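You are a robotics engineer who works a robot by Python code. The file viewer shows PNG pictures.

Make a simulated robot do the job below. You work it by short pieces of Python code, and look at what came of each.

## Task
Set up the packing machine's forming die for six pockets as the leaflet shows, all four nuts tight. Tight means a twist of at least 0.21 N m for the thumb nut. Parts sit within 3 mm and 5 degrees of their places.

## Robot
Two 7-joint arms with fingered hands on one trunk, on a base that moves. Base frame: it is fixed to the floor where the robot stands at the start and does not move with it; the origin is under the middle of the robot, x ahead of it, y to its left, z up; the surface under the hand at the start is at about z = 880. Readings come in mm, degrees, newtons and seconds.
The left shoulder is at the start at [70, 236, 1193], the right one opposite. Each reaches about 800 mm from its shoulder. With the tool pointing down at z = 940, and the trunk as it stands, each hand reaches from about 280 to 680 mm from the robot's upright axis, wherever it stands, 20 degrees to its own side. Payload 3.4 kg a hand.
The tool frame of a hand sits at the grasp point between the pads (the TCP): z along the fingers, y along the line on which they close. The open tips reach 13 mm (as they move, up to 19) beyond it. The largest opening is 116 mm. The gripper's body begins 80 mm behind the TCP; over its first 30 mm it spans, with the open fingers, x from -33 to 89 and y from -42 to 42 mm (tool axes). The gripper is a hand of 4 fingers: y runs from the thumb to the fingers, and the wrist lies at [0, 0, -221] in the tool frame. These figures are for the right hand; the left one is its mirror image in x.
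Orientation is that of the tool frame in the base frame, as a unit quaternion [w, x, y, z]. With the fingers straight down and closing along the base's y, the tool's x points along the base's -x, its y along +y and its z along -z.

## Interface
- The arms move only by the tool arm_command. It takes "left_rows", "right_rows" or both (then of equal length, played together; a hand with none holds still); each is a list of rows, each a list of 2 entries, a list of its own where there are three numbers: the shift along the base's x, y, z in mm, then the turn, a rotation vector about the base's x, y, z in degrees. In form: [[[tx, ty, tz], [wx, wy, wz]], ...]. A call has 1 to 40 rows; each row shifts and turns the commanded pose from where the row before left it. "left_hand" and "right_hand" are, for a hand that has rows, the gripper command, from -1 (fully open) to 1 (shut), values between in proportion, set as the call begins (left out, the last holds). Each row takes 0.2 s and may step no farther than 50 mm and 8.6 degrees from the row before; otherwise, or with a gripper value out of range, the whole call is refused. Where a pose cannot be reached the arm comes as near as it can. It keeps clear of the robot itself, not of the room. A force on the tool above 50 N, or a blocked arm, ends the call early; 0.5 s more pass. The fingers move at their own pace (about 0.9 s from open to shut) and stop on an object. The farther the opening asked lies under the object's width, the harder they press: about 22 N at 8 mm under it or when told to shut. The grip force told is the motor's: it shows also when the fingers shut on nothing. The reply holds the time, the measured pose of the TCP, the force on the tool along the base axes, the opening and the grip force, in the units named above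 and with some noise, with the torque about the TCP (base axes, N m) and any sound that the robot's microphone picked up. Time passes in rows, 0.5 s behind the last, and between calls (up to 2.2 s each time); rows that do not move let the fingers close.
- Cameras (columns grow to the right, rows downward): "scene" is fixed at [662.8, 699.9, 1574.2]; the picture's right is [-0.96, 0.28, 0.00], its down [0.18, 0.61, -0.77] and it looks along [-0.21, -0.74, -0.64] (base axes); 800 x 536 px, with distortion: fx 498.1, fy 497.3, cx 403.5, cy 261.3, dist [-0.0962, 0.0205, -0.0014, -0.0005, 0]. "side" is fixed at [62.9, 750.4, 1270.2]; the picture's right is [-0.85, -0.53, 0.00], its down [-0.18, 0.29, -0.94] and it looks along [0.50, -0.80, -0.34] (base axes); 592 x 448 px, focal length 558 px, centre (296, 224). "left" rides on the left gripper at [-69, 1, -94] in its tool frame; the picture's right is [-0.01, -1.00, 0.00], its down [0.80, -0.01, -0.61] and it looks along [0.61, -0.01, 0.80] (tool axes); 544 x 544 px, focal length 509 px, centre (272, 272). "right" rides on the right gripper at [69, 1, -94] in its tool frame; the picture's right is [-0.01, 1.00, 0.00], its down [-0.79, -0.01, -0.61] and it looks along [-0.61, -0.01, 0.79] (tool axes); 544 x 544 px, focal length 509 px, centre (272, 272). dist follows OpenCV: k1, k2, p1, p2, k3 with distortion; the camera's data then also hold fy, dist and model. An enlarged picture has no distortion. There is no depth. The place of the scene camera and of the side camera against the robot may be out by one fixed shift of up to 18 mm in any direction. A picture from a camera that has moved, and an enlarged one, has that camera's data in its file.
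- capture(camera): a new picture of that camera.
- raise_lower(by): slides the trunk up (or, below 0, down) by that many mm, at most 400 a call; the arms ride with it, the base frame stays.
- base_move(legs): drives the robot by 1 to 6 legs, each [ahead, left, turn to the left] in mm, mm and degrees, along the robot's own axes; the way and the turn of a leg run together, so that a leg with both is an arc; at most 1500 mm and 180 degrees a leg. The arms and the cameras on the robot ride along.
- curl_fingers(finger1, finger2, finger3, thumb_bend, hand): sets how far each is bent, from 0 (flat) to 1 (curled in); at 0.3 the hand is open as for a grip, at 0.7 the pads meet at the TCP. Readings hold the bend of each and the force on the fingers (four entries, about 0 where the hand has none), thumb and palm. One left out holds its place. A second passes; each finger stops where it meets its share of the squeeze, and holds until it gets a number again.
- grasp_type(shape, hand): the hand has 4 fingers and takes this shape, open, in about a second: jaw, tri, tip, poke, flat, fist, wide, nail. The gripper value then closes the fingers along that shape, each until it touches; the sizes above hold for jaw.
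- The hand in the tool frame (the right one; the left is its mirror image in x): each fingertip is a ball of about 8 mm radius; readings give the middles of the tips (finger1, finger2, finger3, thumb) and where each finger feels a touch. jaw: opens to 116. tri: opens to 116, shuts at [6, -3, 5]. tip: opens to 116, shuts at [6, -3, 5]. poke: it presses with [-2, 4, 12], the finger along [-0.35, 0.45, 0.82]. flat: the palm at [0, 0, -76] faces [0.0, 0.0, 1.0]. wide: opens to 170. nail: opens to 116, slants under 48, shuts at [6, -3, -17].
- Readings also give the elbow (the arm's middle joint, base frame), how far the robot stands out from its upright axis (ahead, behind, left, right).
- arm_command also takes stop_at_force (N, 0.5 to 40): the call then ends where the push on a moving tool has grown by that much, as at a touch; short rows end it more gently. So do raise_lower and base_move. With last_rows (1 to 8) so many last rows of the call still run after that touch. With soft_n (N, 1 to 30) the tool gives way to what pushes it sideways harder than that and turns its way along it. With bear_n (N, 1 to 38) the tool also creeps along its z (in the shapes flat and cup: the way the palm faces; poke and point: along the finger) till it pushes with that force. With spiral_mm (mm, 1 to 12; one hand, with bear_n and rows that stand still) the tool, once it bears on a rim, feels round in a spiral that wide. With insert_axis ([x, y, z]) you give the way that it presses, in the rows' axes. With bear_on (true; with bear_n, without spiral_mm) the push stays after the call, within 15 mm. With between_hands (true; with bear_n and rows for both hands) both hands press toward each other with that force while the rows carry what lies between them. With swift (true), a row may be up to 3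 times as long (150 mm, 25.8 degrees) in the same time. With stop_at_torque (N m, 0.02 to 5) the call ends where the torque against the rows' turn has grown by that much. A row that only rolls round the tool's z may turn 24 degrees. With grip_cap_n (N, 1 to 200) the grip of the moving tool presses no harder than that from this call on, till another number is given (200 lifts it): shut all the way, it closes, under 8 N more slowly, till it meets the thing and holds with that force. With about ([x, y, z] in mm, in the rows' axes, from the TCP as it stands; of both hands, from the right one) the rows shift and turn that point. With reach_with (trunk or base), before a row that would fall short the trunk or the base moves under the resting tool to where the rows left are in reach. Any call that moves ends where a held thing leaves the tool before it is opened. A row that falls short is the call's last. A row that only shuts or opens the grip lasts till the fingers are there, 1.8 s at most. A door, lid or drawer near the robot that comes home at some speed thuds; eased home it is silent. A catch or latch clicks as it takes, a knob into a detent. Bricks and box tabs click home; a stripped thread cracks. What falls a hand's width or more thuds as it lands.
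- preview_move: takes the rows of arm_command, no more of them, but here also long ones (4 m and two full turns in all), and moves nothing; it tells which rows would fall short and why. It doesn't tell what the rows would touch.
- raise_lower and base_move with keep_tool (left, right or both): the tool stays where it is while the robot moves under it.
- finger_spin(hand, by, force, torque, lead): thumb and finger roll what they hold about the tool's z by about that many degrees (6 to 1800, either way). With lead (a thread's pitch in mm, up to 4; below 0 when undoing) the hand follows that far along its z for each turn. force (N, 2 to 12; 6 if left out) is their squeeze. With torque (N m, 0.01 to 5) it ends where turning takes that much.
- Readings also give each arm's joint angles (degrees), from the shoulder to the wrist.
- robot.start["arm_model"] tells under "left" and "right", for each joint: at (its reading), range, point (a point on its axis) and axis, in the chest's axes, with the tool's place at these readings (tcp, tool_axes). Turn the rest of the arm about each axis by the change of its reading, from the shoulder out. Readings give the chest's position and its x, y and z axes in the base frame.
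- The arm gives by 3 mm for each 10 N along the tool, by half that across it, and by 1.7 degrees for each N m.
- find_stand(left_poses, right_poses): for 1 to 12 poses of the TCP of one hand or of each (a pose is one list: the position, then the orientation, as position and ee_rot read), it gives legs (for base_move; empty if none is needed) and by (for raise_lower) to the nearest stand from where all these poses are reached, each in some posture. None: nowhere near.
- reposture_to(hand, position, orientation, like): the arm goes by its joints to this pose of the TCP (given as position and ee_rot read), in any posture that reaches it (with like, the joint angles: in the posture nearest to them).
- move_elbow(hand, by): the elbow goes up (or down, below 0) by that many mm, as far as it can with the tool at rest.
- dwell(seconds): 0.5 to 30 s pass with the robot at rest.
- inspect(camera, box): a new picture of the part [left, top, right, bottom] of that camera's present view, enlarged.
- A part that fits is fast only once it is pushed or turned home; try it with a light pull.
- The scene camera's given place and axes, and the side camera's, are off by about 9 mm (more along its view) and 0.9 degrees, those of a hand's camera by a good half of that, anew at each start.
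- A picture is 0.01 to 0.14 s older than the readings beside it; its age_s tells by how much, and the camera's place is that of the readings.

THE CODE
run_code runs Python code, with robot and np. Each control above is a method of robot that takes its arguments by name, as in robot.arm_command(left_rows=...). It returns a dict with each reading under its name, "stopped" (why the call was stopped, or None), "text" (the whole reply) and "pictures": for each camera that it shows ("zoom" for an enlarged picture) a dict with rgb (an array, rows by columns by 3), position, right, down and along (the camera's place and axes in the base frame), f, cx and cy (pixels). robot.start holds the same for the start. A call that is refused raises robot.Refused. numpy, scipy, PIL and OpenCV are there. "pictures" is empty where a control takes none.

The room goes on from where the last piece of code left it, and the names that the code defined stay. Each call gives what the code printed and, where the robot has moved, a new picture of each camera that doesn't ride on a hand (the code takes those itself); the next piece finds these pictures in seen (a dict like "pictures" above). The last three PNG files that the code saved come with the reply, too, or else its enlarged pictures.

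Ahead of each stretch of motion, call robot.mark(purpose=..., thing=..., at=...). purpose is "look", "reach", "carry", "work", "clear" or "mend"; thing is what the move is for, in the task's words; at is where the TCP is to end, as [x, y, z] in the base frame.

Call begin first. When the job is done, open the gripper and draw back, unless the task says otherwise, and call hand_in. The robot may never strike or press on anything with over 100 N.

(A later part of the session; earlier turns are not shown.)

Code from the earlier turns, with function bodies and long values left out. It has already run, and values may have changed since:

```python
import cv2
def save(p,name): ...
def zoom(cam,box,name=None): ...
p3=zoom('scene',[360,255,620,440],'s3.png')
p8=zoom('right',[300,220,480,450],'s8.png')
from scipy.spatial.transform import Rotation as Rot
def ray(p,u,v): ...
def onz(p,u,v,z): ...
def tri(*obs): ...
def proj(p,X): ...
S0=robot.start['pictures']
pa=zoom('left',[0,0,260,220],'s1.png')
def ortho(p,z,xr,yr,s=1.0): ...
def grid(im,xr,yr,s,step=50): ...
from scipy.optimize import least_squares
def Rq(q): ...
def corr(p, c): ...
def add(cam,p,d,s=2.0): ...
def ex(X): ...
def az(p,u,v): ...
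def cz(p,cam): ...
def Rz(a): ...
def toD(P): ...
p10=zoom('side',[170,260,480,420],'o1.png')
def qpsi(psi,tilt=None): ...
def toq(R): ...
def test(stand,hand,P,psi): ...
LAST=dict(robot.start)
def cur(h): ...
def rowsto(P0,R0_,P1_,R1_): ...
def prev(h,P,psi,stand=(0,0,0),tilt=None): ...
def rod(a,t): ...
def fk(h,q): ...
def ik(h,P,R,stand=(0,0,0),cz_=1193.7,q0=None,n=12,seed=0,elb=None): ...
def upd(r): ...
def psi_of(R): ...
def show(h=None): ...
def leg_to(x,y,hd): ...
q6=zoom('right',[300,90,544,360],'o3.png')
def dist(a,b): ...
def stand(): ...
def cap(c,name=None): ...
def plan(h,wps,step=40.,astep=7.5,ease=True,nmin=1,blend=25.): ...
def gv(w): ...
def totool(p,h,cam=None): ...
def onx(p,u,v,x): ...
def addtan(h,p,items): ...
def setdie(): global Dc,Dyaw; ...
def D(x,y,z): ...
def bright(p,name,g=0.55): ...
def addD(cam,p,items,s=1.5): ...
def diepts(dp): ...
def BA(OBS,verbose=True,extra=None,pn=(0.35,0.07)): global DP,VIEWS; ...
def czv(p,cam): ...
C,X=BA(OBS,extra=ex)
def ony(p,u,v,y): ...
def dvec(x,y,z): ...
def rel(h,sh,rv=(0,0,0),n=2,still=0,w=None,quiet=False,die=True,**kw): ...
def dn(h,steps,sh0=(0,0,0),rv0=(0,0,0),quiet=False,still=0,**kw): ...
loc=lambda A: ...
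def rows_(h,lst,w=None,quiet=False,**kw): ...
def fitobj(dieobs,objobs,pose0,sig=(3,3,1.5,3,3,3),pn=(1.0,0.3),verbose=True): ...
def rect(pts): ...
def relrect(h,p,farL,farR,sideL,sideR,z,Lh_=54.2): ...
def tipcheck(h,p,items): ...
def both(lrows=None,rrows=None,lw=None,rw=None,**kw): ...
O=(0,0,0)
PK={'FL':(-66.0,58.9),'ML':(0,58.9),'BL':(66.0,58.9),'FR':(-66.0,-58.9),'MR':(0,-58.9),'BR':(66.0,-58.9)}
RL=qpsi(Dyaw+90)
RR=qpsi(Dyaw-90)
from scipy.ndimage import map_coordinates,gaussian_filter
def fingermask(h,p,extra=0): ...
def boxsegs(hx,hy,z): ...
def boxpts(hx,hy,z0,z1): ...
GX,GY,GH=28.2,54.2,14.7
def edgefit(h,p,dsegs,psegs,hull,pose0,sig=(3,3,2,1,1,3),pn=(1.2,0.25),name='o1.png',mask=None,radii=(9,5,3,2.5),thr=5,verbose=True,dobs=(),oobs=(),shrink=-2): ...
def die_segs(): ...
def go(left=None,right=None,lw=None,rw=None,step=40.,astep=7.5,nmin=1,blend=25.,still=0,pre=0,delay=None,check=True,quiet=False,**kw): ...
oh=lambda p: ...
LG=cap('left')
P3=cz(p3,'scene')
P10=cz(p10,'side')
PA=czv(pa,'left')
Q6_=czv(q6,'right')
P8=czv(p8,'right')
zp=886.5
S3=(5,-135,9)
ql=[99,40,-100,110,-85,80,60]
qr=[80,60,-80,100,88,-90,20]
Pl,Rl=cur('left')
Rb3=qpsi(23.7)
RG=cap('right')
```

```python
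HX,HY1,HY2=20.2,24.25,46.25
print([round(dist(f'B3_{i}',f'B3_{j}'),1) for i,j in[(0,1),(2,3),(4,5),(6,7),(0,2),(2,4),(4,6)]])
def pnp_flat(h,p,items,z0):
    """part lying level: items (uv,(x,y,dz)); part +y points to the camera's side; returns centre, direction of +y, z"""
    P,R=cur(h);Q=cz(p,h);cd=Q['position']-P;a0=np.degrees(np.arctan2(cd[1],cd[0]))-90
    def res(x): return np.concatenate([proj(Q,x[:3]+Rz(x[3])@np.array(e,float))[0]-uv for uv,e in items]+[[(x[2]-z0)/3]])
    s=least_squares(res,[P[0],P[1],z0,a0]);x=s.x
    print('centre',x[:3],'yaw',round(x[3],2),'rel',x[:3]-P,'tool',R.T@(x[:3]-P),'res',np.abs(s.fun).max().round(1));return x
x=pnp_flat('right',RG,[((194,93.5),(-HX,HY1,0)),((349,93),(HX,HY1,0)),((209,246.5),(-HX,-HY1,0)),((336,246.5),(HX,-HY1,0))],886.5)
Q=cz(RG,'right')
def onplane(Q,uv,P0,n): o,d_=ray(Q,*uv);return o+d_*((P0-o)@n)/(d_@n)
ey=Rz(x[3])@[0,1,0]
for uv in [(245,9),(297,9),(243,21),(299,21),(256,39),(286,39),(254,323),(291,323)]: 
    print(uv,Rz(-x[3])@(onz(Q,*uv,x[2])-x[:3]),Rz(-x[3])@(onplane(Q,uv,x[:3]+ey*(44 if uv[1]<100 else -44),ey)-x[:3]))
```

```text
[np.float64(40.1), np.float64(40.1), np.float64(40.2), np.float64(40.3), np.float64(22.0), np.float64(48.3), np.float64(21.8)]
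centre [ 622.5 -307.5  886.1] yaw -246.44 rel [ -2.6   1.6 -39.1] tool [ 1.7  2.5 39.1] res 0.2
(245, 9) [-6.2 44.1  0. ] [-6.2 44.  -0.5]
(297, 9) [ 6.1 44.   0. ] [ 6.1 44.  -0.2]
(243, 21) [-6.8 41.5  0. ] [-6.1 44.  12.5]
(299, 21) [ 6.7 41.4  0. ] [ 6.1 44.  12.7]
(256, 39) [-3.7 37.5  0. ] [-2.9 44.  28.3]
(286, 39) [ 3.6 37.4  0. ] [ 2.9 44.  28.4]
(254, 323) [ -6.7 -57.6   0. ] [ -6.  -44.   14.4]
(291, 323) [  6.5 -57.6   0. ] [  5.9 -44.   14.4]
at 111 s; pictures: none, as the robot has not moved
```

```python
r=both(rrows=[(-2.6,1.4,-8,0,0,-0.3),(0,0,-9.5),(0,0,-6.3)])
r=both(rrows=[O,O],rw=0,grip_cap_n=7)
if LAST['right_width']>5:
    robot.mark(purpose='carry',thing='blue insert',at=list(map(float,D(66,58.9,938))))
    Pr,Rr=cur('right')
    r=go(right=[(Pr+[0,0,30],Rr),((570,-315,1000),qpsi(10)),((480,-215,1010),qpsi(-60)),(D(66,45,1008),RR),(D(65.5,58.9,990),RR),(D(65.5,58.9,967),RR)],step=42,astep=8.2,blend=30)
    print(toD(cur('right')[0]),LAST['right_fingertips'],LAST['right_finger forces'])
    RG=cap('right');bright(RG,'o1.png',0.6);LG=cap('left');bright(LG,'o2.png',0.7)
```

```text
right [ 621.7 -306.9  900.9] psi 23.43 tiltxy [0.36, -0.04] F [0.2, -0.1, 0.5] T [0.0, 0.02, -0.03] w 25.4 g 0.1 q [73.0, 26.0, -74.0, 67.0, 72.0, -91.0, -85.0]
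t 112.4 stopped None base [80.2, -46.0, -9.8] chest [83.1, -44.7, 1194.9]
  tips [[18.5, 20.0, 4.0], [-18.8, 20.2, 5.1], [-19.2, -20.7, 4.1], [18.2, -21.3, 4.5]] ff [0.0, 0.0, 0.1, 0.1, 0.6, 0.0]
right [ 621.9 -307.4  902.6] psi 23.43 tiltxy [0.25, -0.07] F [0.2, -0.6, 1.8] T [-0.05, 0.07, 0.04] w 7.0 g 7.5 q [73.0, 26.0, -74.0, 67.0, 72.0, -91.0, -85.0]
t 113.6 stopped None base [80.2, -46.0, -9.8] chest [82.9, -44.9, 1194.8]
  tips [[18.7, 11.9, 4.6], [-19.9, 12.1, 4.1], [-19.4, -10.6, 5.4], [19.1, -10.7, 4.6]] ff [8.2, 6.6, 6.6, 0.1, 9.2, 0.0]
right [ 444.8 -110.2  966.1] psi -86.68 tiltxy [0.16, 0.17] F [0.1, -0.2, -1.8] T [0.0, -0.03, -0.03] w 8.3 g 7.2 q [83.0, 20.0, -83.0, 110.0, 85.0, -96.0, 76.0]
t 117.7 stopped None base [80.2, -46.0, -9.8] chest [83.0, -44.6, 1187.8]
[ 64.4  60.3 966.1] [[18.7, 11.9, 4.6], [-19.9, 12.1, 4.1], [-19.4, -10.6, 5.4], [19.4, -11.2, 3.4]] [7.4, 6.4, 6.5, 0.0, 7.4, 0.1]
at 118 s; pictures: scene, side, o1.png, o2.png
```

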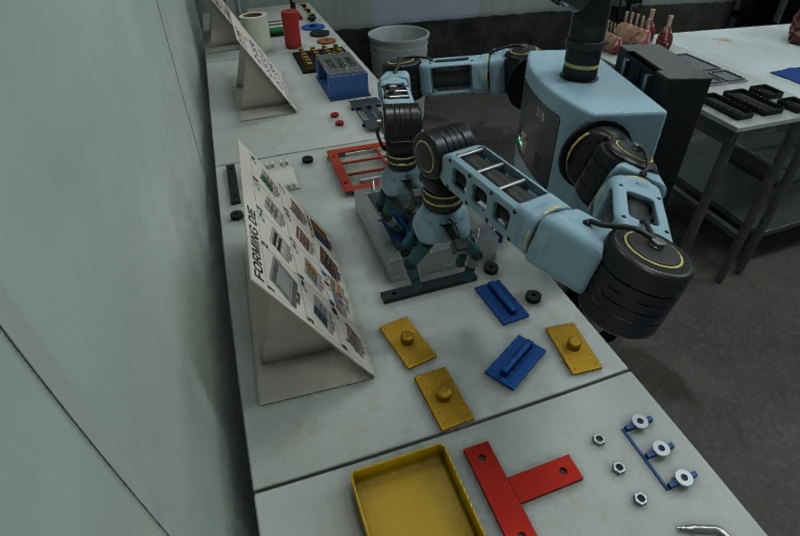

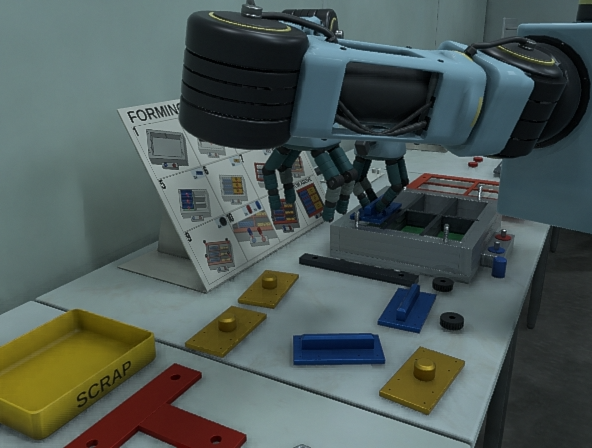

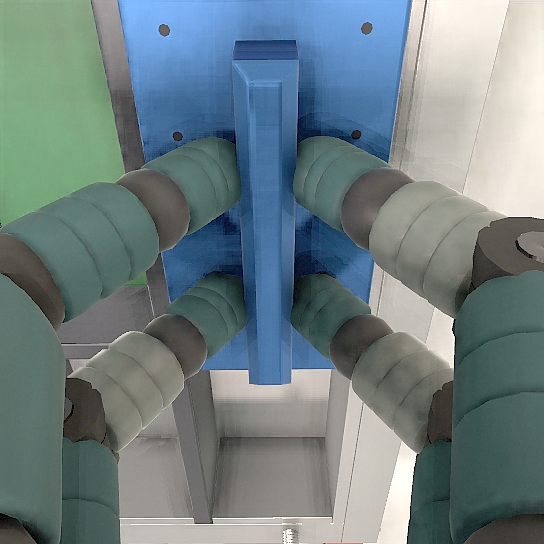

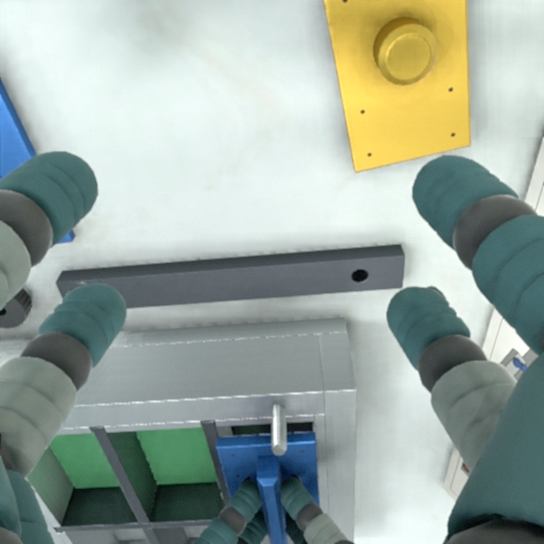

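```python
zl_=zoom('left',[195,380,365,544]);bright(zl_,'o2.png',0.7);zs_=zoom('side',[340,180,420,240]);bright(zs_,'o3.png',0.7)
def blob(p,uv,r=9):
    a=np.asarray(p['rgb']).astype(float).sum(2);u,v=int(uv[0]),int(uv[1]);w=a[max(v-r,0):v+r+1,max(u-r,0):u+r+1];v0,u0=max(v-r,0),max(u-r,0)
    w=gaussian_filter(w,0.7);bg=np.median(w);m=np.clip((bg-w)-(bg-w.min())*0.5,0,None);yy,xx=np.mgrid[:w.shape[0],:w.shape[1]]
    return (u0+(m*xx).sum()/m.sum()+.5,v0+(m*yy).sum()/m.sum()+.5)
print([np.round(blob(RG,uv),1) for uv in [(165,30),(366,28)]])
```

```text
[array([164.3,  30.2]), array([366.7,  28.5])]
at 118 s; pictures: o2.png, o3.png
```

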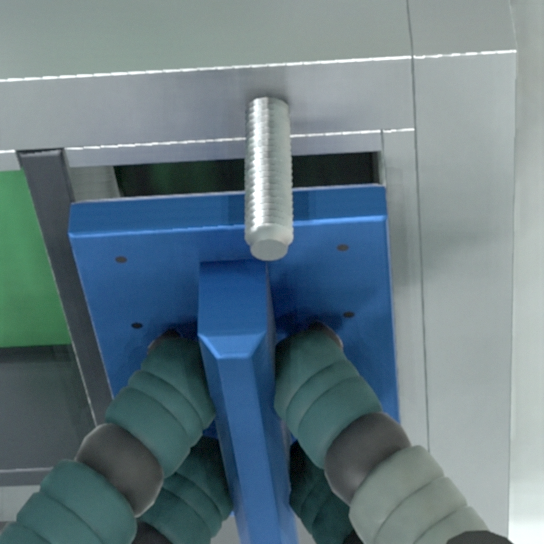

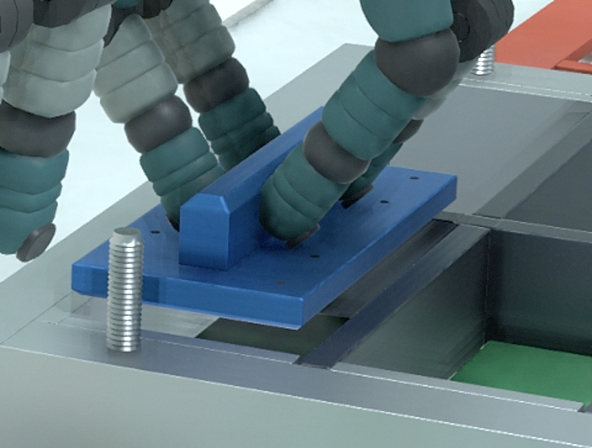

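```python
HX,HY1,HY2=20.15,24.15,46.1
t=toD(cur('right')[0])
dobS=[('side',(125,232),'sx,sy,zs'),('side',(292,363),'s+w/2,b+t'),('side',(329,369),'s-w/2,b+t'),('side',(346,43),'ox,-oy'),('side',(0,344),'ox,oy','-ox,oy')]
dob=[(o[0],zs_)+o[1:] for o in dobS]+[('left',zl_,(268,248),'sx,sy,zs'),('left',zl_,(516,50),'ox,oy'),('left',zl_,(382,131),'a,b+t'),('left',zl_,(378,151),'a,b'),('left',zl_,(64,149),'s+w/2,b+t'),('left',zl_,(16,151),'s-w/2,b+t')]
oob=[('left',zl_,(121,259.5),(-HX,HY2,0)),('left',zl_,(342.5,247.5),(HX,HY2,0)),('left',zl_,(137,325.5),(-HX,HY1,0)),('left',zl_,(348.5,314.5),(HX,HY1,0)),
     ('side',zs_,(280,283),(-HX,HY2,0)),('side',zs_,(314,255.5),(-HX,HY1,0)),('side',zs_,(384,202),(-HX,-HY1,0)),('side',zs_,(414,178),(-HX,-HY2,0)),('side',zs_,(155,232),(HX,HY1,0))]
oh=lambda p:[('right',p,(164.3,30.2),(-HX,HY2,0)),('right',p,(366.7,28.5),(HX,HY2,0)),('right',p,(178,135.5),(-HX,HY1,0)),('right',p,(356.5,134.5),(HX,HY1,0))]
bh=[boxpts(GX,GY,-7,0),boxpts(6,44,0,18)]
bs=[((-20,-GY,-0.4),(-9,-GY,-0.4)),((9,-GY,-0.4),(20,-GY,-0.4)),((-GX,10,-0.4),(-GX,52,-0.4)),((GX,10,-0.4),(GX,52,-0.4))]
xf=edgefit('right',RG,die_segs(),bs,bh,np.array([t[0]+0.5,t[1],t[2]-15.5,0,0,0.]),sig=(3,3,2,2,2,3),dobs=dob,oobs=oob+oh(RG),radii=(6,4,2.5))
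Q=corr(zl_,C['left']+xf[12:18]);print([ony(Q,*uv,xf[1]+GY) for uv in [(72,202),(385,185),(68,234),(387,216)]])
```

```text
pose [66.53, 57.05, 951.09, 0.25, 0.19, -0.12] sd [0.17, 0.51, 0.3, 0.23, 0.34, 0.21] cam ['right', 'left', 'side'] [-0.37, 1.68, 1.12, 0.02, 0.17, -0.11, -0.37, 0.48, 1.96, 0.02, 0.12, 0.08, 0.23, 0.4, -0.06, -0.03, 0.0, -0.16] n [134, 28]
man [[0.7, 0.7], [-0.8, -0.3], [-0.4, -0.1], [-1.1, -0.5], [0.5], [-0.5, -1.9], [-0.6, 1.5], [-1.0, 0.4], [4.8, 0.0], [0.5, -0.3], [-1.1, 0.5], [0.2, 0.0], [1.2, 0.3], [-0.5, -0.5], [0.9, -0.4], [0.5, 0.1], [0.4, 0.5], [0.2, -0.3], [0.2, -0.2], [-0.1, -0.1], [-2.0, -0.0], [0.6, -0.3], [-2.2, 1.1], [0.2, 0.2]]
[array([ 38.1, 111.2, 944.3]), array([ 95. , 111.2, 944.3]), array([ 38. , 111.2, 950.9]), array([ 94.9, 111.2, 950.6])]
at 118 s; pictures: o1.png
```

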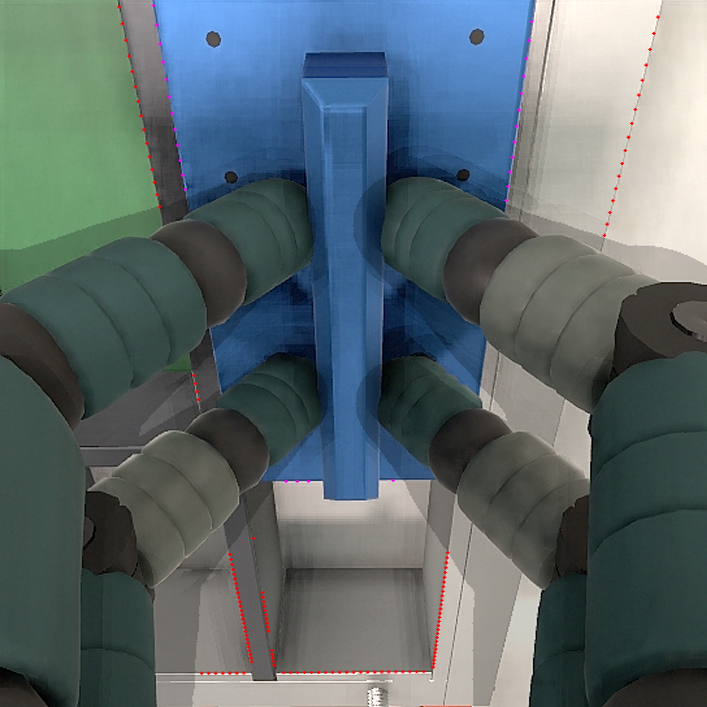

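```python
r=dn('right',[0.5,1,2,2,2,3,4,5,5,3.5],sh0=(-0.5,1.8,0),rv0=(-0.2,0,0.1),stop_at_force=3)
RG=cap('right');bright(RG,'o1.png',0.6);print(LAST['right_finger forces'])
```

```text
moved(die) [1.09, 1.44, -8.5] rot [-0.16, 0.17, 0.08] TCP(die) [ 65.5  61.7 957.6]
right [ 445.8 -108.7  957.6] psi -86.60 tiltxy [0.0, 0.0] F [0.0, -0.4, -1.2] T [0.02, 0.02, -0.02] w 7.7 g 7.1 q [82.0, 20.0, -84.0, 110.0, 84.0, -96.0, 76.0]
t 119.7 stopped stopped in row 7 (right hand): the force on the tool changed by as much as was asked; the commanded pose now lies on the row's line, as far along as the tool got base [80.2, -46.0, -9.8] chest [83.0, -44.6, 1187.8]
["stopped in row 7 (right hand): the force on the tool changed by as much as was asked; the commanded pose now lies on the row's line, as far along as the tool got"]
[7.2, 6.0, 5.9, 0.1, 7.3, 0.0]
at 120 s; pictures: scene, side, o1.png
```

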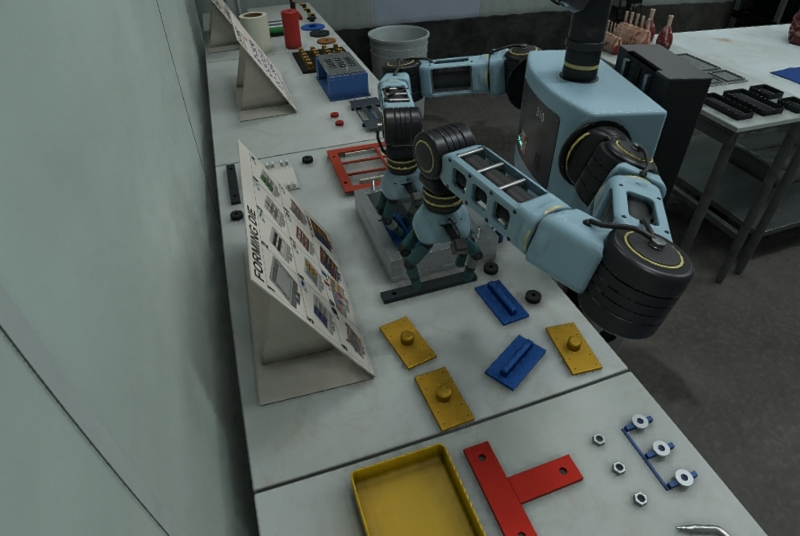

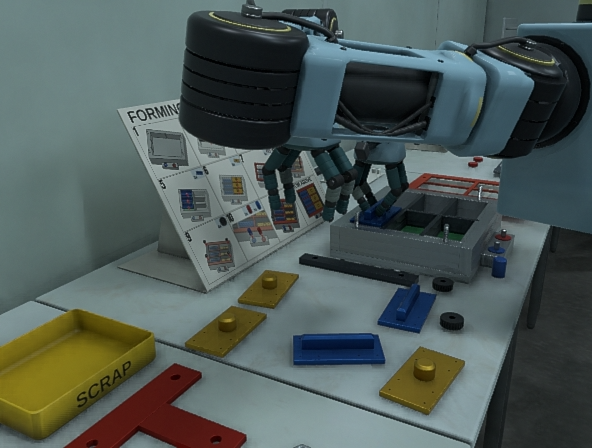

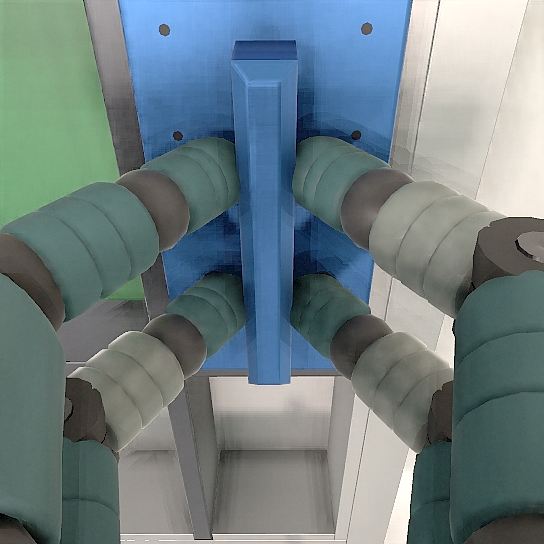

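```python
zl_=zoom('left',[195,380,365,544]);bright(zl_,'o2.png',0.7);zs_=zoom('side',[340,180,420,240]);bright(zs_,'o3.png',0.7)
t=toD(cur('right')[0])
xf=edgefit('right',RG,die_segs(),bs,bh,np.array([66,58.9,t[2]-15,0,0,0.]),sig=(3,3,2,1,2,3),oobs=oh(RG),radii=(6,4,2.5),name=None)
```

```text
pose [65.98, 58.26, 943.51, 0.15, 0.05, -0.11] sd [0.2, 0.83, 0.36, 0.33, 1.0, 0.32] cam ['right'] [0.56, 0.85, 0.36, 0.07, 0.14, -0.19] n [137, 28]
man [[-0.8, -0.2], [0.8, 0.0], [-1.2, 0.4], [0.3, 0.1]]
at 120 s; pictures: o2.png, o3.png
```

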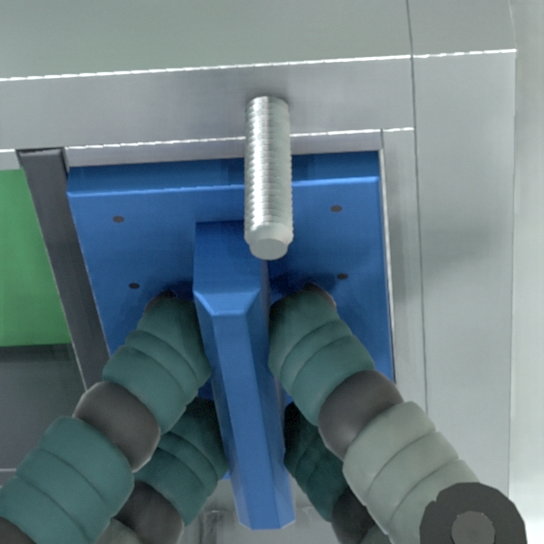

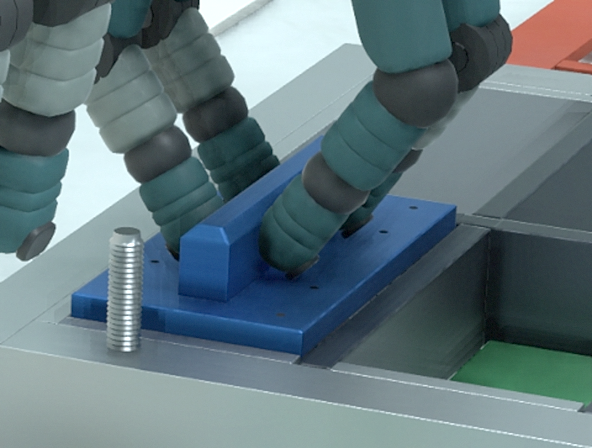

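```python
r=dn('right',[-0.8,0.3,1,1.5,2,3,4,5,3.5],sh0=(0.55,0.6,0),stop_at_force=3)
RG=cap('right');t=toD(cur('right')[0]);print(LAST['right_finger forces'])
xf=edgefit('right',RG,die_segs(),bs,bh,np.array([66,58.9,t[2]-15,0,0,0.]),sig=(3,3,2,1,2,3),oobs=oh(RG),radii=(6,4,2.5),name=None)
bright(zoom('left',[195,380,365,544]),'o2.png',0.7)
```

```text
moved(die) [1.03, 0.54, -5.2] rot [0.0, 0.0, 0.0] TCP(die) [ 66.5  62.3 952.4]
right [ 446.8 -108.1  952.4] psi -86.60 tiltxy [0.0, 0.0] F [-0.9, -1.9, -2.5] T [-0.05, 0.05, 0.0] w 7.6 g 6.9 q [81.0, 20.0, -84.0, 110.0, 83.0, -95.0, 76.0]
t 121.8 stopped stopped in row 8 (right hand): the force on the tool changed by as much as was asked; the commanded pose now lies on the row's line, as far along as the tool got base [80.2, -46.0, -9.8] chest [82.9, -45.1, 1187.8]
["stopped in row 8 (right hand): the force on the tool changed by as much as was asked; the commanded pose now lies on the row's line, as far along as the tool got"]
[6.4, 5.9, 7.2, 0.0, 7.3, 0.0]
pose [66.52, 60.65, 940.4, 0.05, 1.04, -0.29] sd [0.24, 0.48, 0.55, 0.42, 1.37, 0.41] cam ['right'] [0.07, 0.9, -0.81, 0.24, 0.14, -0.24] n [126, 25]
man [[-7.8, -0.5], [1.4, -0.4], [-7.5, 4.3], [0.2, 3.0]]
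at 122 s; pictures: scene, side, o2.png
```

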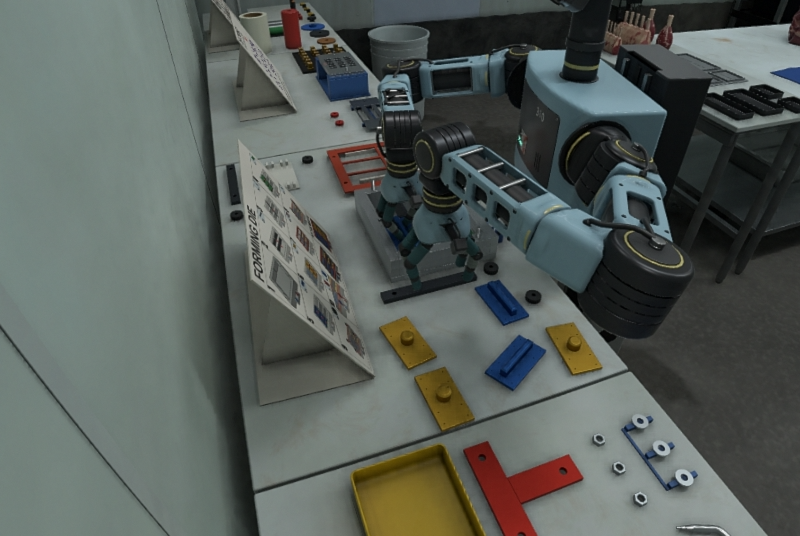

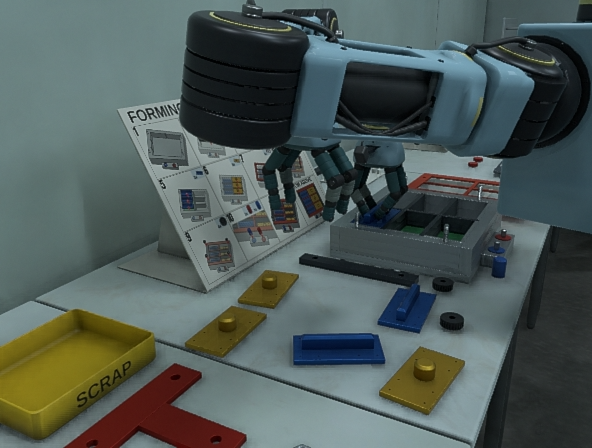

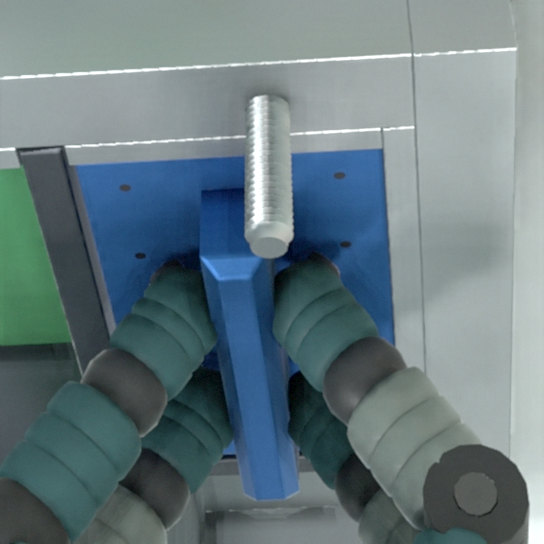

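```python
r=dn('right',[0.5,2,3,3.5,3,2.4],sh0=(-0.25,-0.7,0),stop_at_force=6)
RG=cap('right');bright(RG,'o1.png',0.6);print(LAST['right_finger forces'])
```

```text
moved(die) [-0.87, -1.05, -13.9] rot [0.0, 0.0, 0.0] TCP(die) [ 65.7  61.2 938.5]
right [ 446.  -109.2  938.5] psi -86.60 tiltxy [0.0, 0.0] F [-1.0, -0.7, -2.0] T [-0.01, 0.03, -0.02] w 7.7 g 7.2 q [80.0, 20.0, -86.0, 110.0, 81.0, -94.0, 76.0]
t 123.4 stopped None base [80.2, -45.9, -9.8] chest [83.1, -44.5, 1187.8]
[7.7, 6.2, 6.2, 0.0, 7.6, 0.0]
at 123 s; pictures: scene, side, o1.png
```

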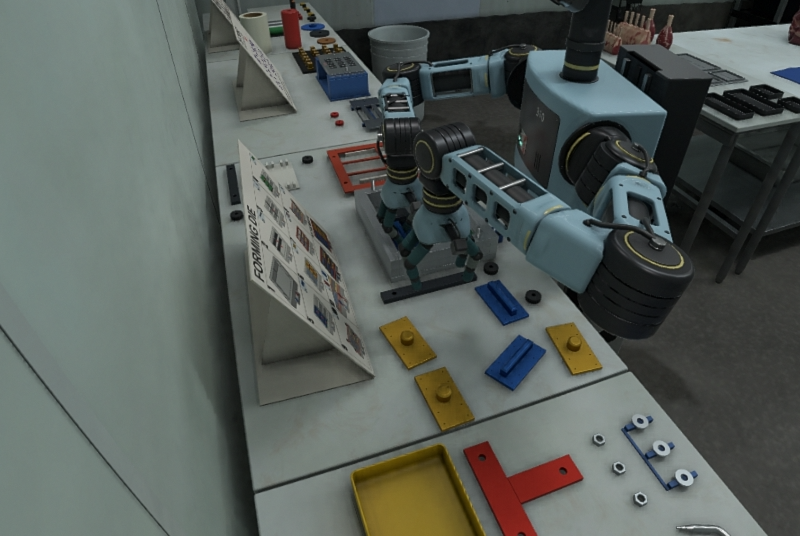

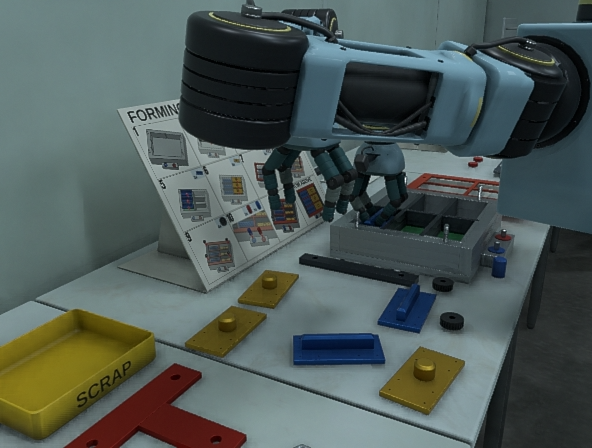

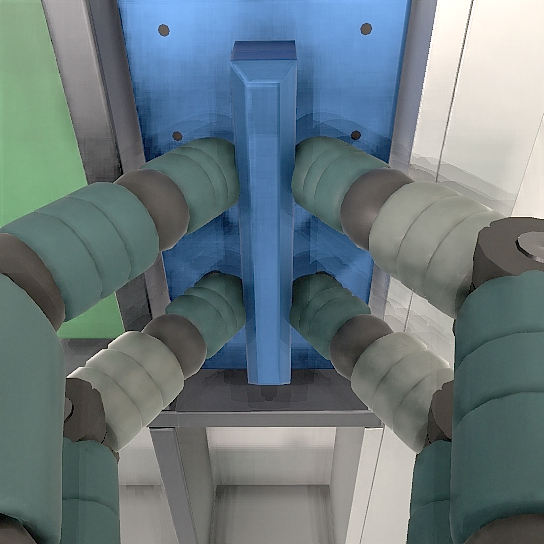

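```python
robot.mark(purpose='clear',thing='blue insert',at=list(map(float,D(66,58.9,1000))))
r=rows_('right',[(0,0,0)],w=15)
RG=cap('right');bright(RG,'o1.png',0.6)
t=toD(cur('right')[0])
def seatcheck(h,p,pk,z,ys=(HY2,HY1),ax=0):
    Q=cz(p,h);items=[]
    for sx in(-1,1):
        for y in ys:
            uv=proj(Q,D(PK[pk][0]+sx*HX,PK[pk][1]+y,z))[0]
            if 8<uv[0]<536 and 8<uv[1]<536:
                b=blob(p,uv,10);items.append((b,(sx*HX,y,0)));print(np.round(uv),np.round(b,1),end='; ')
    print();return items
it=seatcheck('right',RG,'BL',916.4)
```

```text
moved(die) [-0.1, 0.01, 0.3] rot [0.0, 0.0, 0.0] TCP(die) [ 65.6  61.2 938.8]
right [ 445.9 -109.2  938.8] psi -86.60 tiltxy [0.0, 0.0] F [0.3, 0.0, -0.8] T [0.0, -0.01, -0.02] w 13.8 g 0.1 q [80.0, 20.0, -86.0, 110.0, 81.0, -94.0, 76.0]
t 124.3 stopped None base [80.2, -46.0, -9.8] chest [82.9, -44.4, 1187.9]
tips [[19.0, 14.8, 4.9], [-19.0, 14.9, 3.9], [-19.6, -14.6, 4.6], [18.4, -15.1, 4.9]] ff [0.0, 0.0, 0.0, 0.0, 0.0, 0.0]
[171.  34.] [170.2  25.3]; [183. 133.] [182.2 125.6]; [361.  31.] [361.5  23.5]; [352. 131.] [351.4 125.6];
at 124 s; pictures: scene, side, o1.png
```

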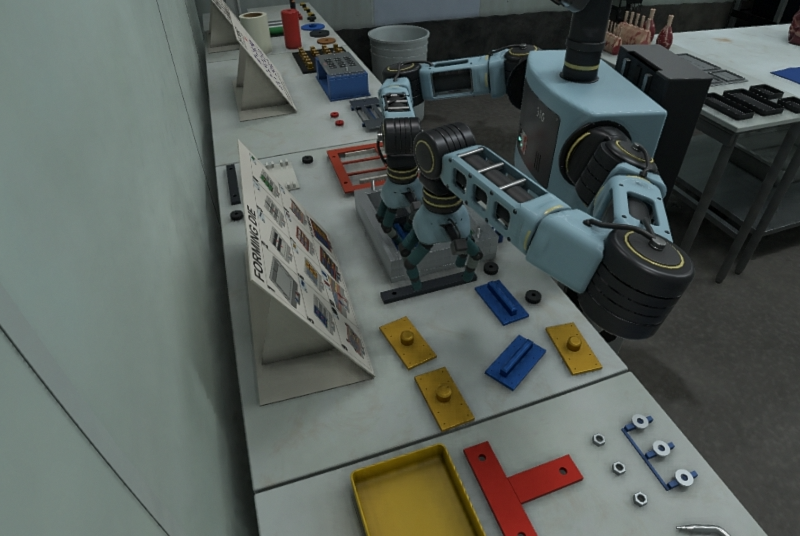

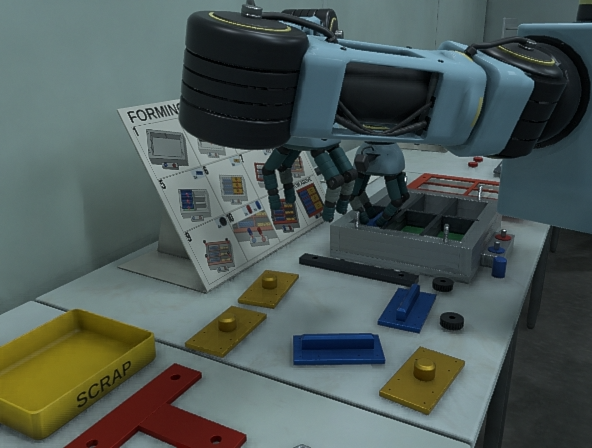

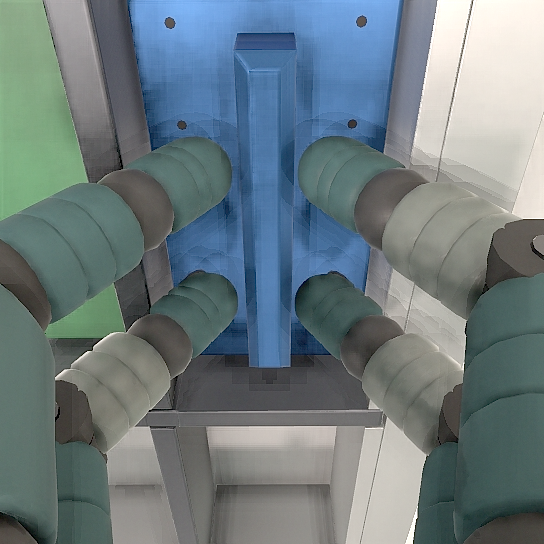

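```python
Pr,Rr=cur('right')
r=go(right=[(Pr+[0,0,65],Rr),((445,-250,1020),qpsi(-55)),((431,-469,1020),qpsi(-7.4))],step=45,astep=8.3,blend=30)
robot.mark(purpose='reach',thing='blue insert',at=[304,89,902])
lg=leg_to(-30,-140,0);print(lg)
r=upd(robot.base_move(legs=[lg]));show()
P,R=cur('left')
r=go(left=[((304.3,89,960),qpsi(97.6)),((304.3,89,926),qpsi(97.6))],lw=26,step=35,grip_cap_n=7)
LG=cap('left');bright(LG,'o1.png',0.6);RG=cap('right');bright(RG,'o2.png',0.7)
```

```text
right [ 430.  -469.3 1020.3] psi -7.22 tiltxy [-0.01, -0.11] F [0.4, -0.6, 0.0] T [-0.02, -0.01, -0.01] w 14.1 g 0.0 q [78.0, 79.0, -68.0, 112.0, 92.0, -101.0, -59.0]
t 127.5 stopped None base [80.2, -46.0, -9.8] chest [80.3, -46.0, 1190.5]
[-101.8922197631249, -103.19514933043811, 9.8]
left [ 303.1   85.3 1026.1] psi 97.38 tiltxy [0.1, -0.24] F [-0.4, 0.0, 0.9] T [-0.03, -0.02, -0.01] w 69.3 g 0.1 q [109.0, 73.0, -97.0, 137.0, -78.0, 93.0, 72.0]
right [ 383.4 -501.4 1020.6] psi 2.41 tiltxy [0.23, 0.0] F [-0.1, -0.6, -0.4] T [-0.01, 0.04, -0.03] w 14.1 g 0.1 q [78.0, 79.0, -68.0, 113.0, 92.0, -100.0, -59.0]
t 129.3 stopped None base [-31.0, -142.3, -0.1] chest [-29.6, -141.1, 1190.1]
left [304.1  90.9 926.2] psi 97.38 tiltxy [-0.15, -0.17] F [0.2, 0.9, 0.5] T [-0.02, 0.0, 0.02] w 25.0 g 0.0 q [96.0, 73.0, -106.0, 137.0, -96.0, 82.0, 72.0]
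t 130.7 stopped None base [-31.1, -142.3, -0.1] chest [-27.7, -140.1, 1190.3]
at 131 s; pictures: scene, side, o1.png, o2.png
```

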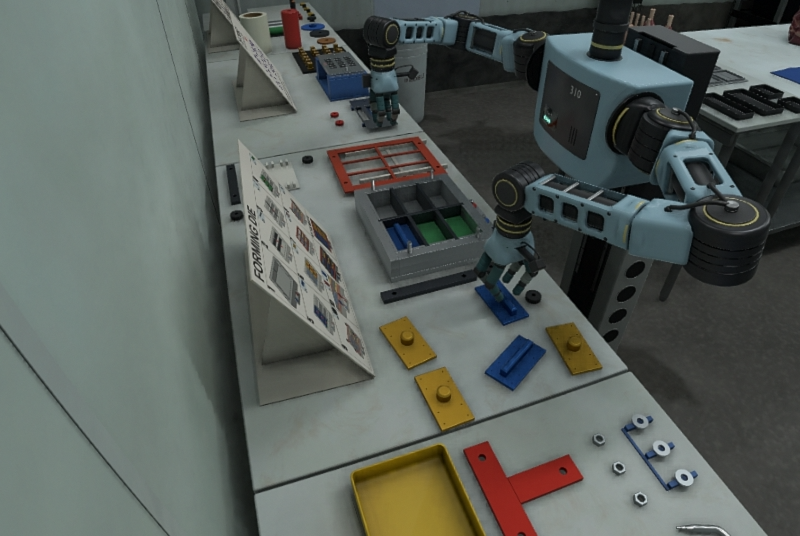

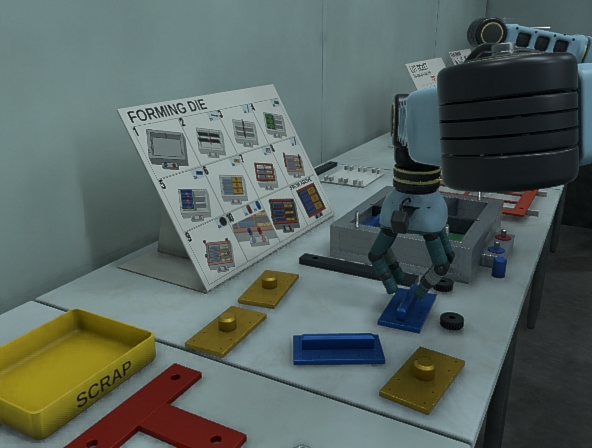

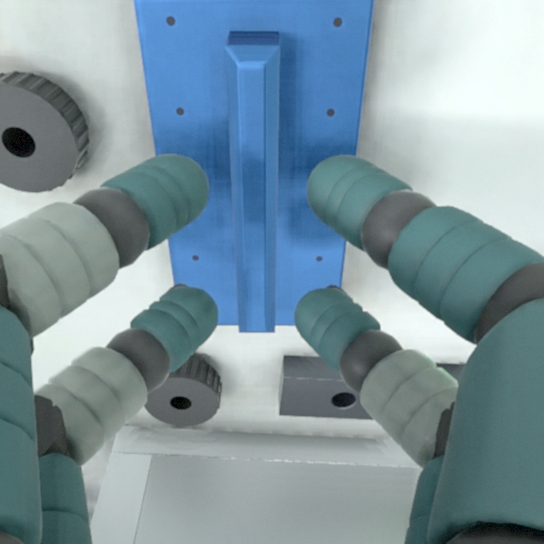

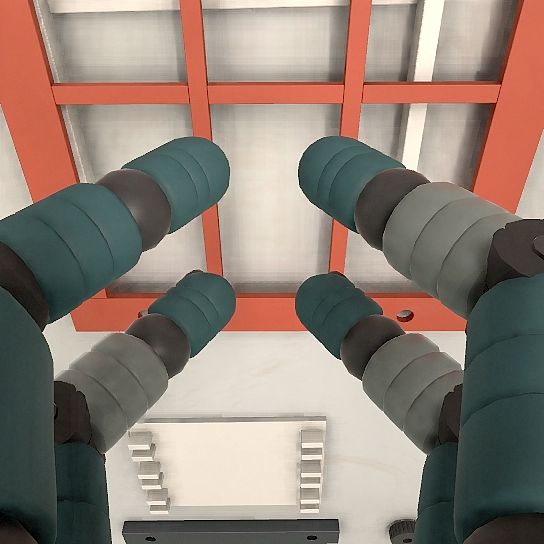

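```python
def holes(p,lst): return [(blob(p,uv,8),e) for uv,e in lst]
it=holes(LG,[((171,21),(-HX,HY2,0)),((338,22),(HX,HY2,0)),((180,111),(-HX,HY1,0)),((330,112),(HX,HY1,0)),((195,258),(-HX,-HY1,0)),((319,259),(HX,-HY1,0))])
def pickblue(h,it):
    x=pnp_flat(h,cap(h),it,887);P,R=cur(h);dl=x[:3]-P;dy_=(x[3]+90-psi_of(R)+90)%180-90;dz=dl[2]+16.2;print(dl,dy_,dz)
    assert np.abs(dl[:2]).max()<7 and abs(dy_)<4
    both([(dl[0],dl[1],dz*0.33,0,0,dy_),(0,0,dz*0.4),(0,0,dz*0.27)])
    both([O,O],lw=0,grip_cap_n=7)
    assert LAST[h+'_width']>5
pickblue('left',it)
robot.mark(purpose='carry',thing='blue insert',at=list(map(float,D(0,58.9,938))))
Pl,Rl=cur('left')
r=go(left=[(Pl+[0,0,40],Rl),((335,50,1010),RL),(D(-3,75,1010),RL),(D(0,58.9,990),RL),(D(0,58.9,966),RL)],step=40,blend=30)
LG=cap('left');bright(LG,'o1.png',0.6);zc_=zoom('scene',[385,195,475,260]);bright(zc_,'o2.png',0.7);zs_=zoom('side',[370,185,450,245]);bright(zs_,'o3.png',0.7)
```

```text
centre [304.2  91.  889.1] yaw 7.72 rel [  0.1   0.1 -37.1] tool [-0.2 -0.2 37.1] res 0.7
[  0.1   0.1 -37.1] 0.33534067102175413 -20.87534528141048
left [305.   92.3 903.5] psi 97.95 tiltxy [-0.08, -0.09] F [-0.1, 0.4, 0.5] T [0.02, 0.02, 0.0] w 25.8 g 0.0 q [93.0, 72.0, -107.0, 136.0, -100.0, 79.0, 72.0]
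t 132.4 stopped None base [-31.1, -142.3, -0.1] chest [-27.8, -140.1, 1190.3]
  tips [[-18.8, 21.3, 3.8], [18.3, 21.3, 3.4], [19.2, -21.2, 3.4], [-19.4, -21.7, 5.2]] ff [0.1, 0.1, 0.0, 0.1, 0.0, 0.0]
left [304.9  92.4 903.3] psi 97.95 tiltxy [-0.09, 0.08] F [0.3, -0.8, 0.6] T [0.01, -0.02, 0.01] w 7.6 g 7.2 q [93.0, 72.0, -107.0, 136.0, -100.0, 79.0, 72.0]
t 134.0 stopped None base [-31.1, -142.3, -0.1] chest [-27.8, -140.1, 1190.3]
  tips [[-19.2, 12.1, 5.5], [19.1, 11.7, 5.3], [18.5, -11.5, 4.4], [-19.2, -11.5, 4.0]] ff [6.7, 6.2, 5.5, 0.0, 7.2, 0.0]
left [ 381.9 -114.7  965. ] psi 93.65 tiltxy [-0.16, -0.01] F [0.3, 0.5, -1.4] T [0.02, 0.01, -0.02] w 7.3 g 7.0 q [98.0, 23.0, -99.0, 105.0, -84.0, 82.0, 84.0]
t 137.3 stopped None base [-31.1, -142.3, -0.1] chest [-27.8, -141.0, 1190.8]
at 137 s; pictures: scene, side, o1.png, o2.png, o3.png
```

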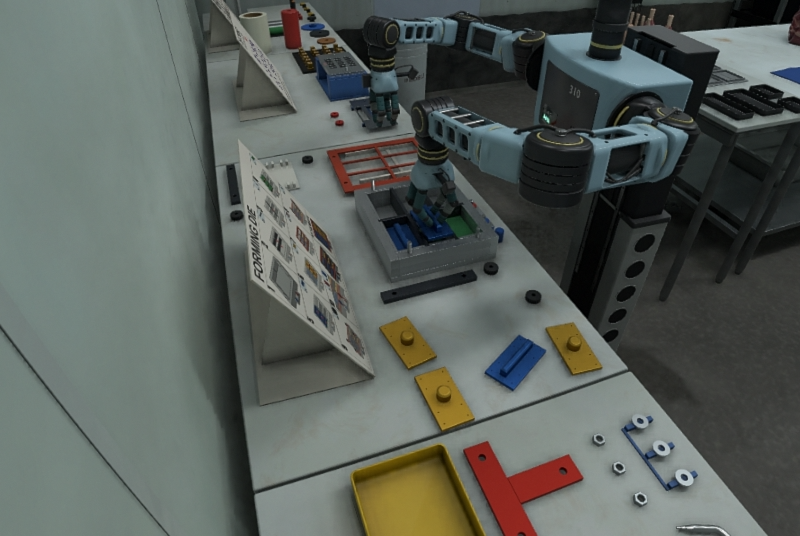

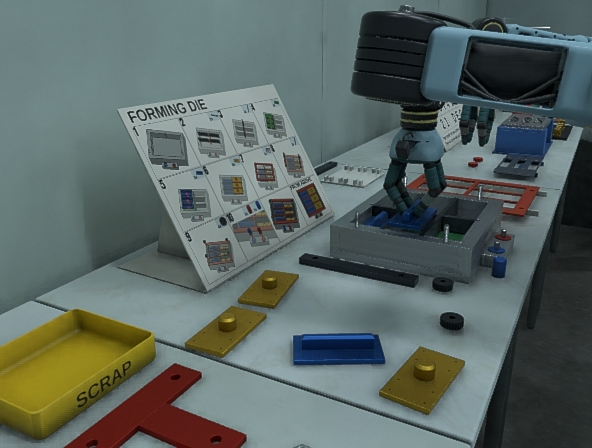

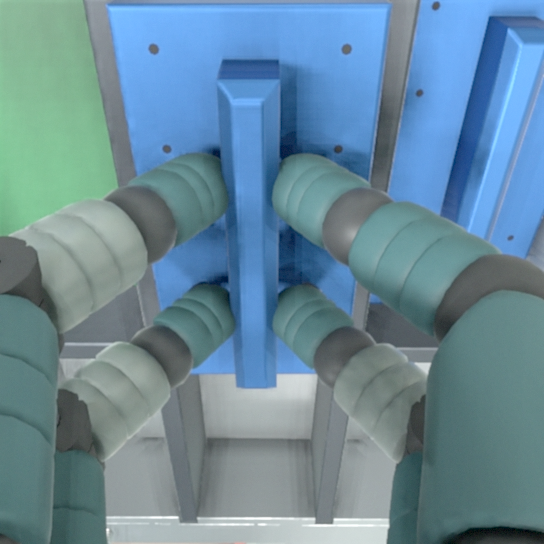

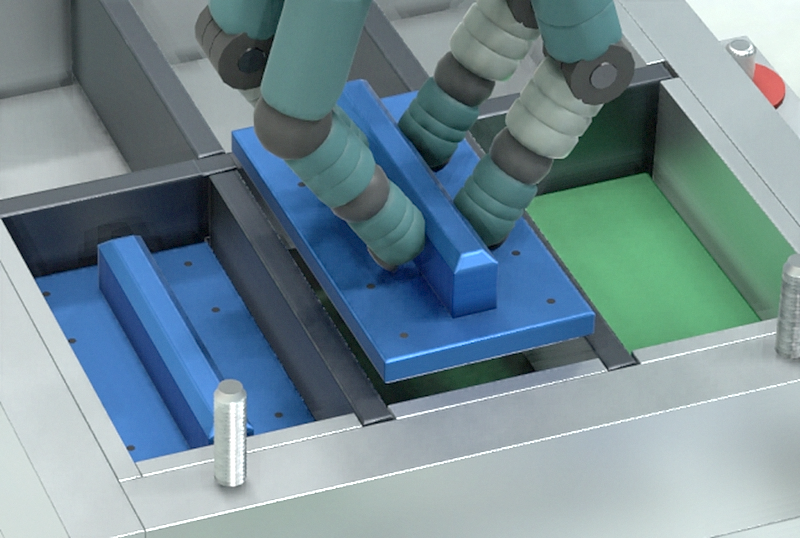

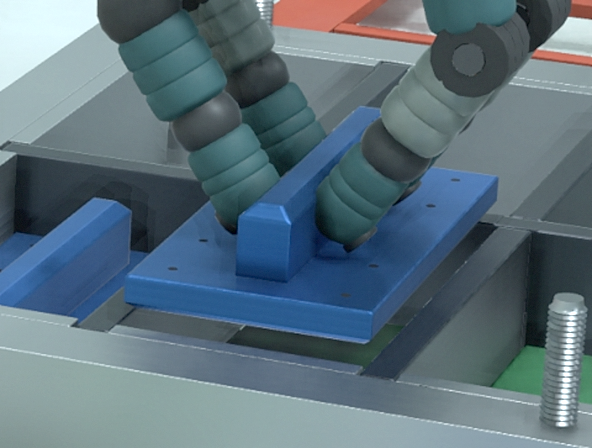

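```python
FDOB=[('scene',zc_,uv,e) for uv,e in [((231,386),'sx,sy,zs'),((361,426),'s+w/2,b+t'),((398,418),'s-w/2,b+t'),((389,405),'s-w/2,b'),((608,371),'-s+w/2,b+t'),((642,363),'-s-w/2,b+t'),((633,350),'-s-w/2,b'),((141,477),'a,b+t'),((678,77),'-a-t,w/2'),((659,81),'-a,w/2'),((665,61),'-a-t,-w/2')]]
FDOB+=[('side',zs_,uv,e) for uv,e in [((569,300),'-sx,sy,zs'),((72,326),'s+w/2,b+t'),((107,331),'s-w/2,b+t'),((357,374),'-s+w/2,b+t'),((396,380),'-s-w/2,b+t'),((377,62),'s+w/2,-b-t'),((410,64),'s-w/2,-b-t')]]
def blobq(p,uv,r):
    a=np.asarray(p['rgb']).astype(float).sum(2);u,v=int(uv[0]),int(uv[1])
    if not(r<u<a.shape[1]-r-1 and r<v<a.shape[0]-r-1): return None
    w=gaussian_filter(a[v-r:v+r+1,u-r:u+r+1],1.0);bg=np.median(w);j,i=np.unravel_index(w.argmin(),w.shape)
    if bg-w.min()<0.15*bg or min(i,j)<3 or max(i,j)>2*r-3: return None
    m=((bg-w)>(bg-w.min())*0.5).astype(np.uint8);n,lab=cv2.connectedComponents(m);m=lab==lab[j,i]
    if m[0].any() or m[-1].any() or m[:,0].any() or m[:,-1].any(): return None
    yy,xx=np.nonzero(m);ww=(bg-w)[m];return (u-r+(xx*ww).sum()/ww.sum()+.5,v-r+(yy*ww).sum()/ww.sum()+.5)
HOLES=[(sx*HX,y,0) for sx in(-1,1) for y in(HY2,HY1,-HY1,-HY2)]
FIXC={'scene':np.zeros(6),'side':np.zeros(6)}
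def fixedholes(pose,rs=(9,8)):
    out=[];Rr=Rot.from_rotvec(np.radians(pose[3:6])).as_matrix();Wc=D(*pose[:3]);pics={}
    for c,(w,h_),r in(('scene',(66,44),rs[0]+5),('side',(49,37),rs[1])):
        u,v=proj(corr(S0[c],C[c]),Wc)[0];p=zoom(c,[int(u-w),int(v-h_),int(u+w),int(v+h_)]);pics[c]=p;Q=corr(p,C[c]+FIXC[c])
        for e in HOLES:
            b=blobq(p,proj(Q,D(*(pose[:3]+Rr@np.array(e))))[0],r)
            if b is not None: out.append((c,p,b,e))
    return out,pics
def fitplate(h,pose0,hh,segs,hull,sig=(3,3,2,2,2,3),name=None):
    p=cap(h);oh_=[(h,p,blob(p,uv,8),e) for uv,e in hh]
    x=edgefit(h,p,die_segs(),segs,hull,np.array(pose0,float),sig=sig,oobs=oh_,radii=(6,4,2.5),name=None,verbose=False)
    fo,pics=fixedholes(x[:6]);print('fixed-view holes',[(o[0][:2],o[3][:2]) for o in fo])
    x=edgefit(h,p,die_segs(),segs,hull,x[:6],sig=sig,dobs=FDOB,oobs=oh_+fo,radii=(4,2.5),name=name)
    FIXC['scene']=x[12:18];FIXC['side']=x[18:24]
    return x,pics
hh=[((154,49),(-HX,HY2,0)),((347,49),(HX,HY2,0))]
bs2=bs+[((-GX+3,GY,-0.4),(GX-3,GY,-0.4))]
t=toD(cur('left')[0]);xf,pics=fitplate('left',[t[0],t[1],t[2]-15,0,0,0],hh,bs2,bh)
```

```text
fixed-view holes [('sc', (-20.15, 46.1)), ('sc', (20.15, 46.1)), ('sc', (20.15, -24.15)), ('si', (-20.15, 24.15))]
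pose [0.68, 57.08, 950.7, -0.22, 0.28, 0.78] sd [0.23, 0.65, 0.4, 0.32, 0.99, 0.31] cam ['left', 'scene', 'side'] [-0.76, 1.11, 0.24, 0.17, -0.11, 0.05, 0.14, 0.05, 0.39, -0.01, -0.01, -0.07, -0.53, 0.42, -0.0, 0.02, 0.02, 0.02] n [141, 42]
man [[0.6, 1.4], [0.6, -0.2], [-0.7, -0.0], [-0.5, -0.3], [-0.3, -0.4], [-0.8, -0.2], [-1.0, -0.2], [1.0, -0.7], [0.1, 0.1], [0.0, 0.1], [-0.2, -0.3], [-0.4, 0.1], [-0.7, 0.2], [0.6, 0.7], [-0.5, -0.1], [0.2, 0.3], [0.6, -1.1], [0.3, -0.1], [-1.7, 0.3], [0.0, -0.4], [0.8, 0.6], [0.4, 0.9], [-0.0, 0.1], [-0.1, -0.3]]
at 137 s; pictures: 312_zoom.png, 313_zoom.png
```

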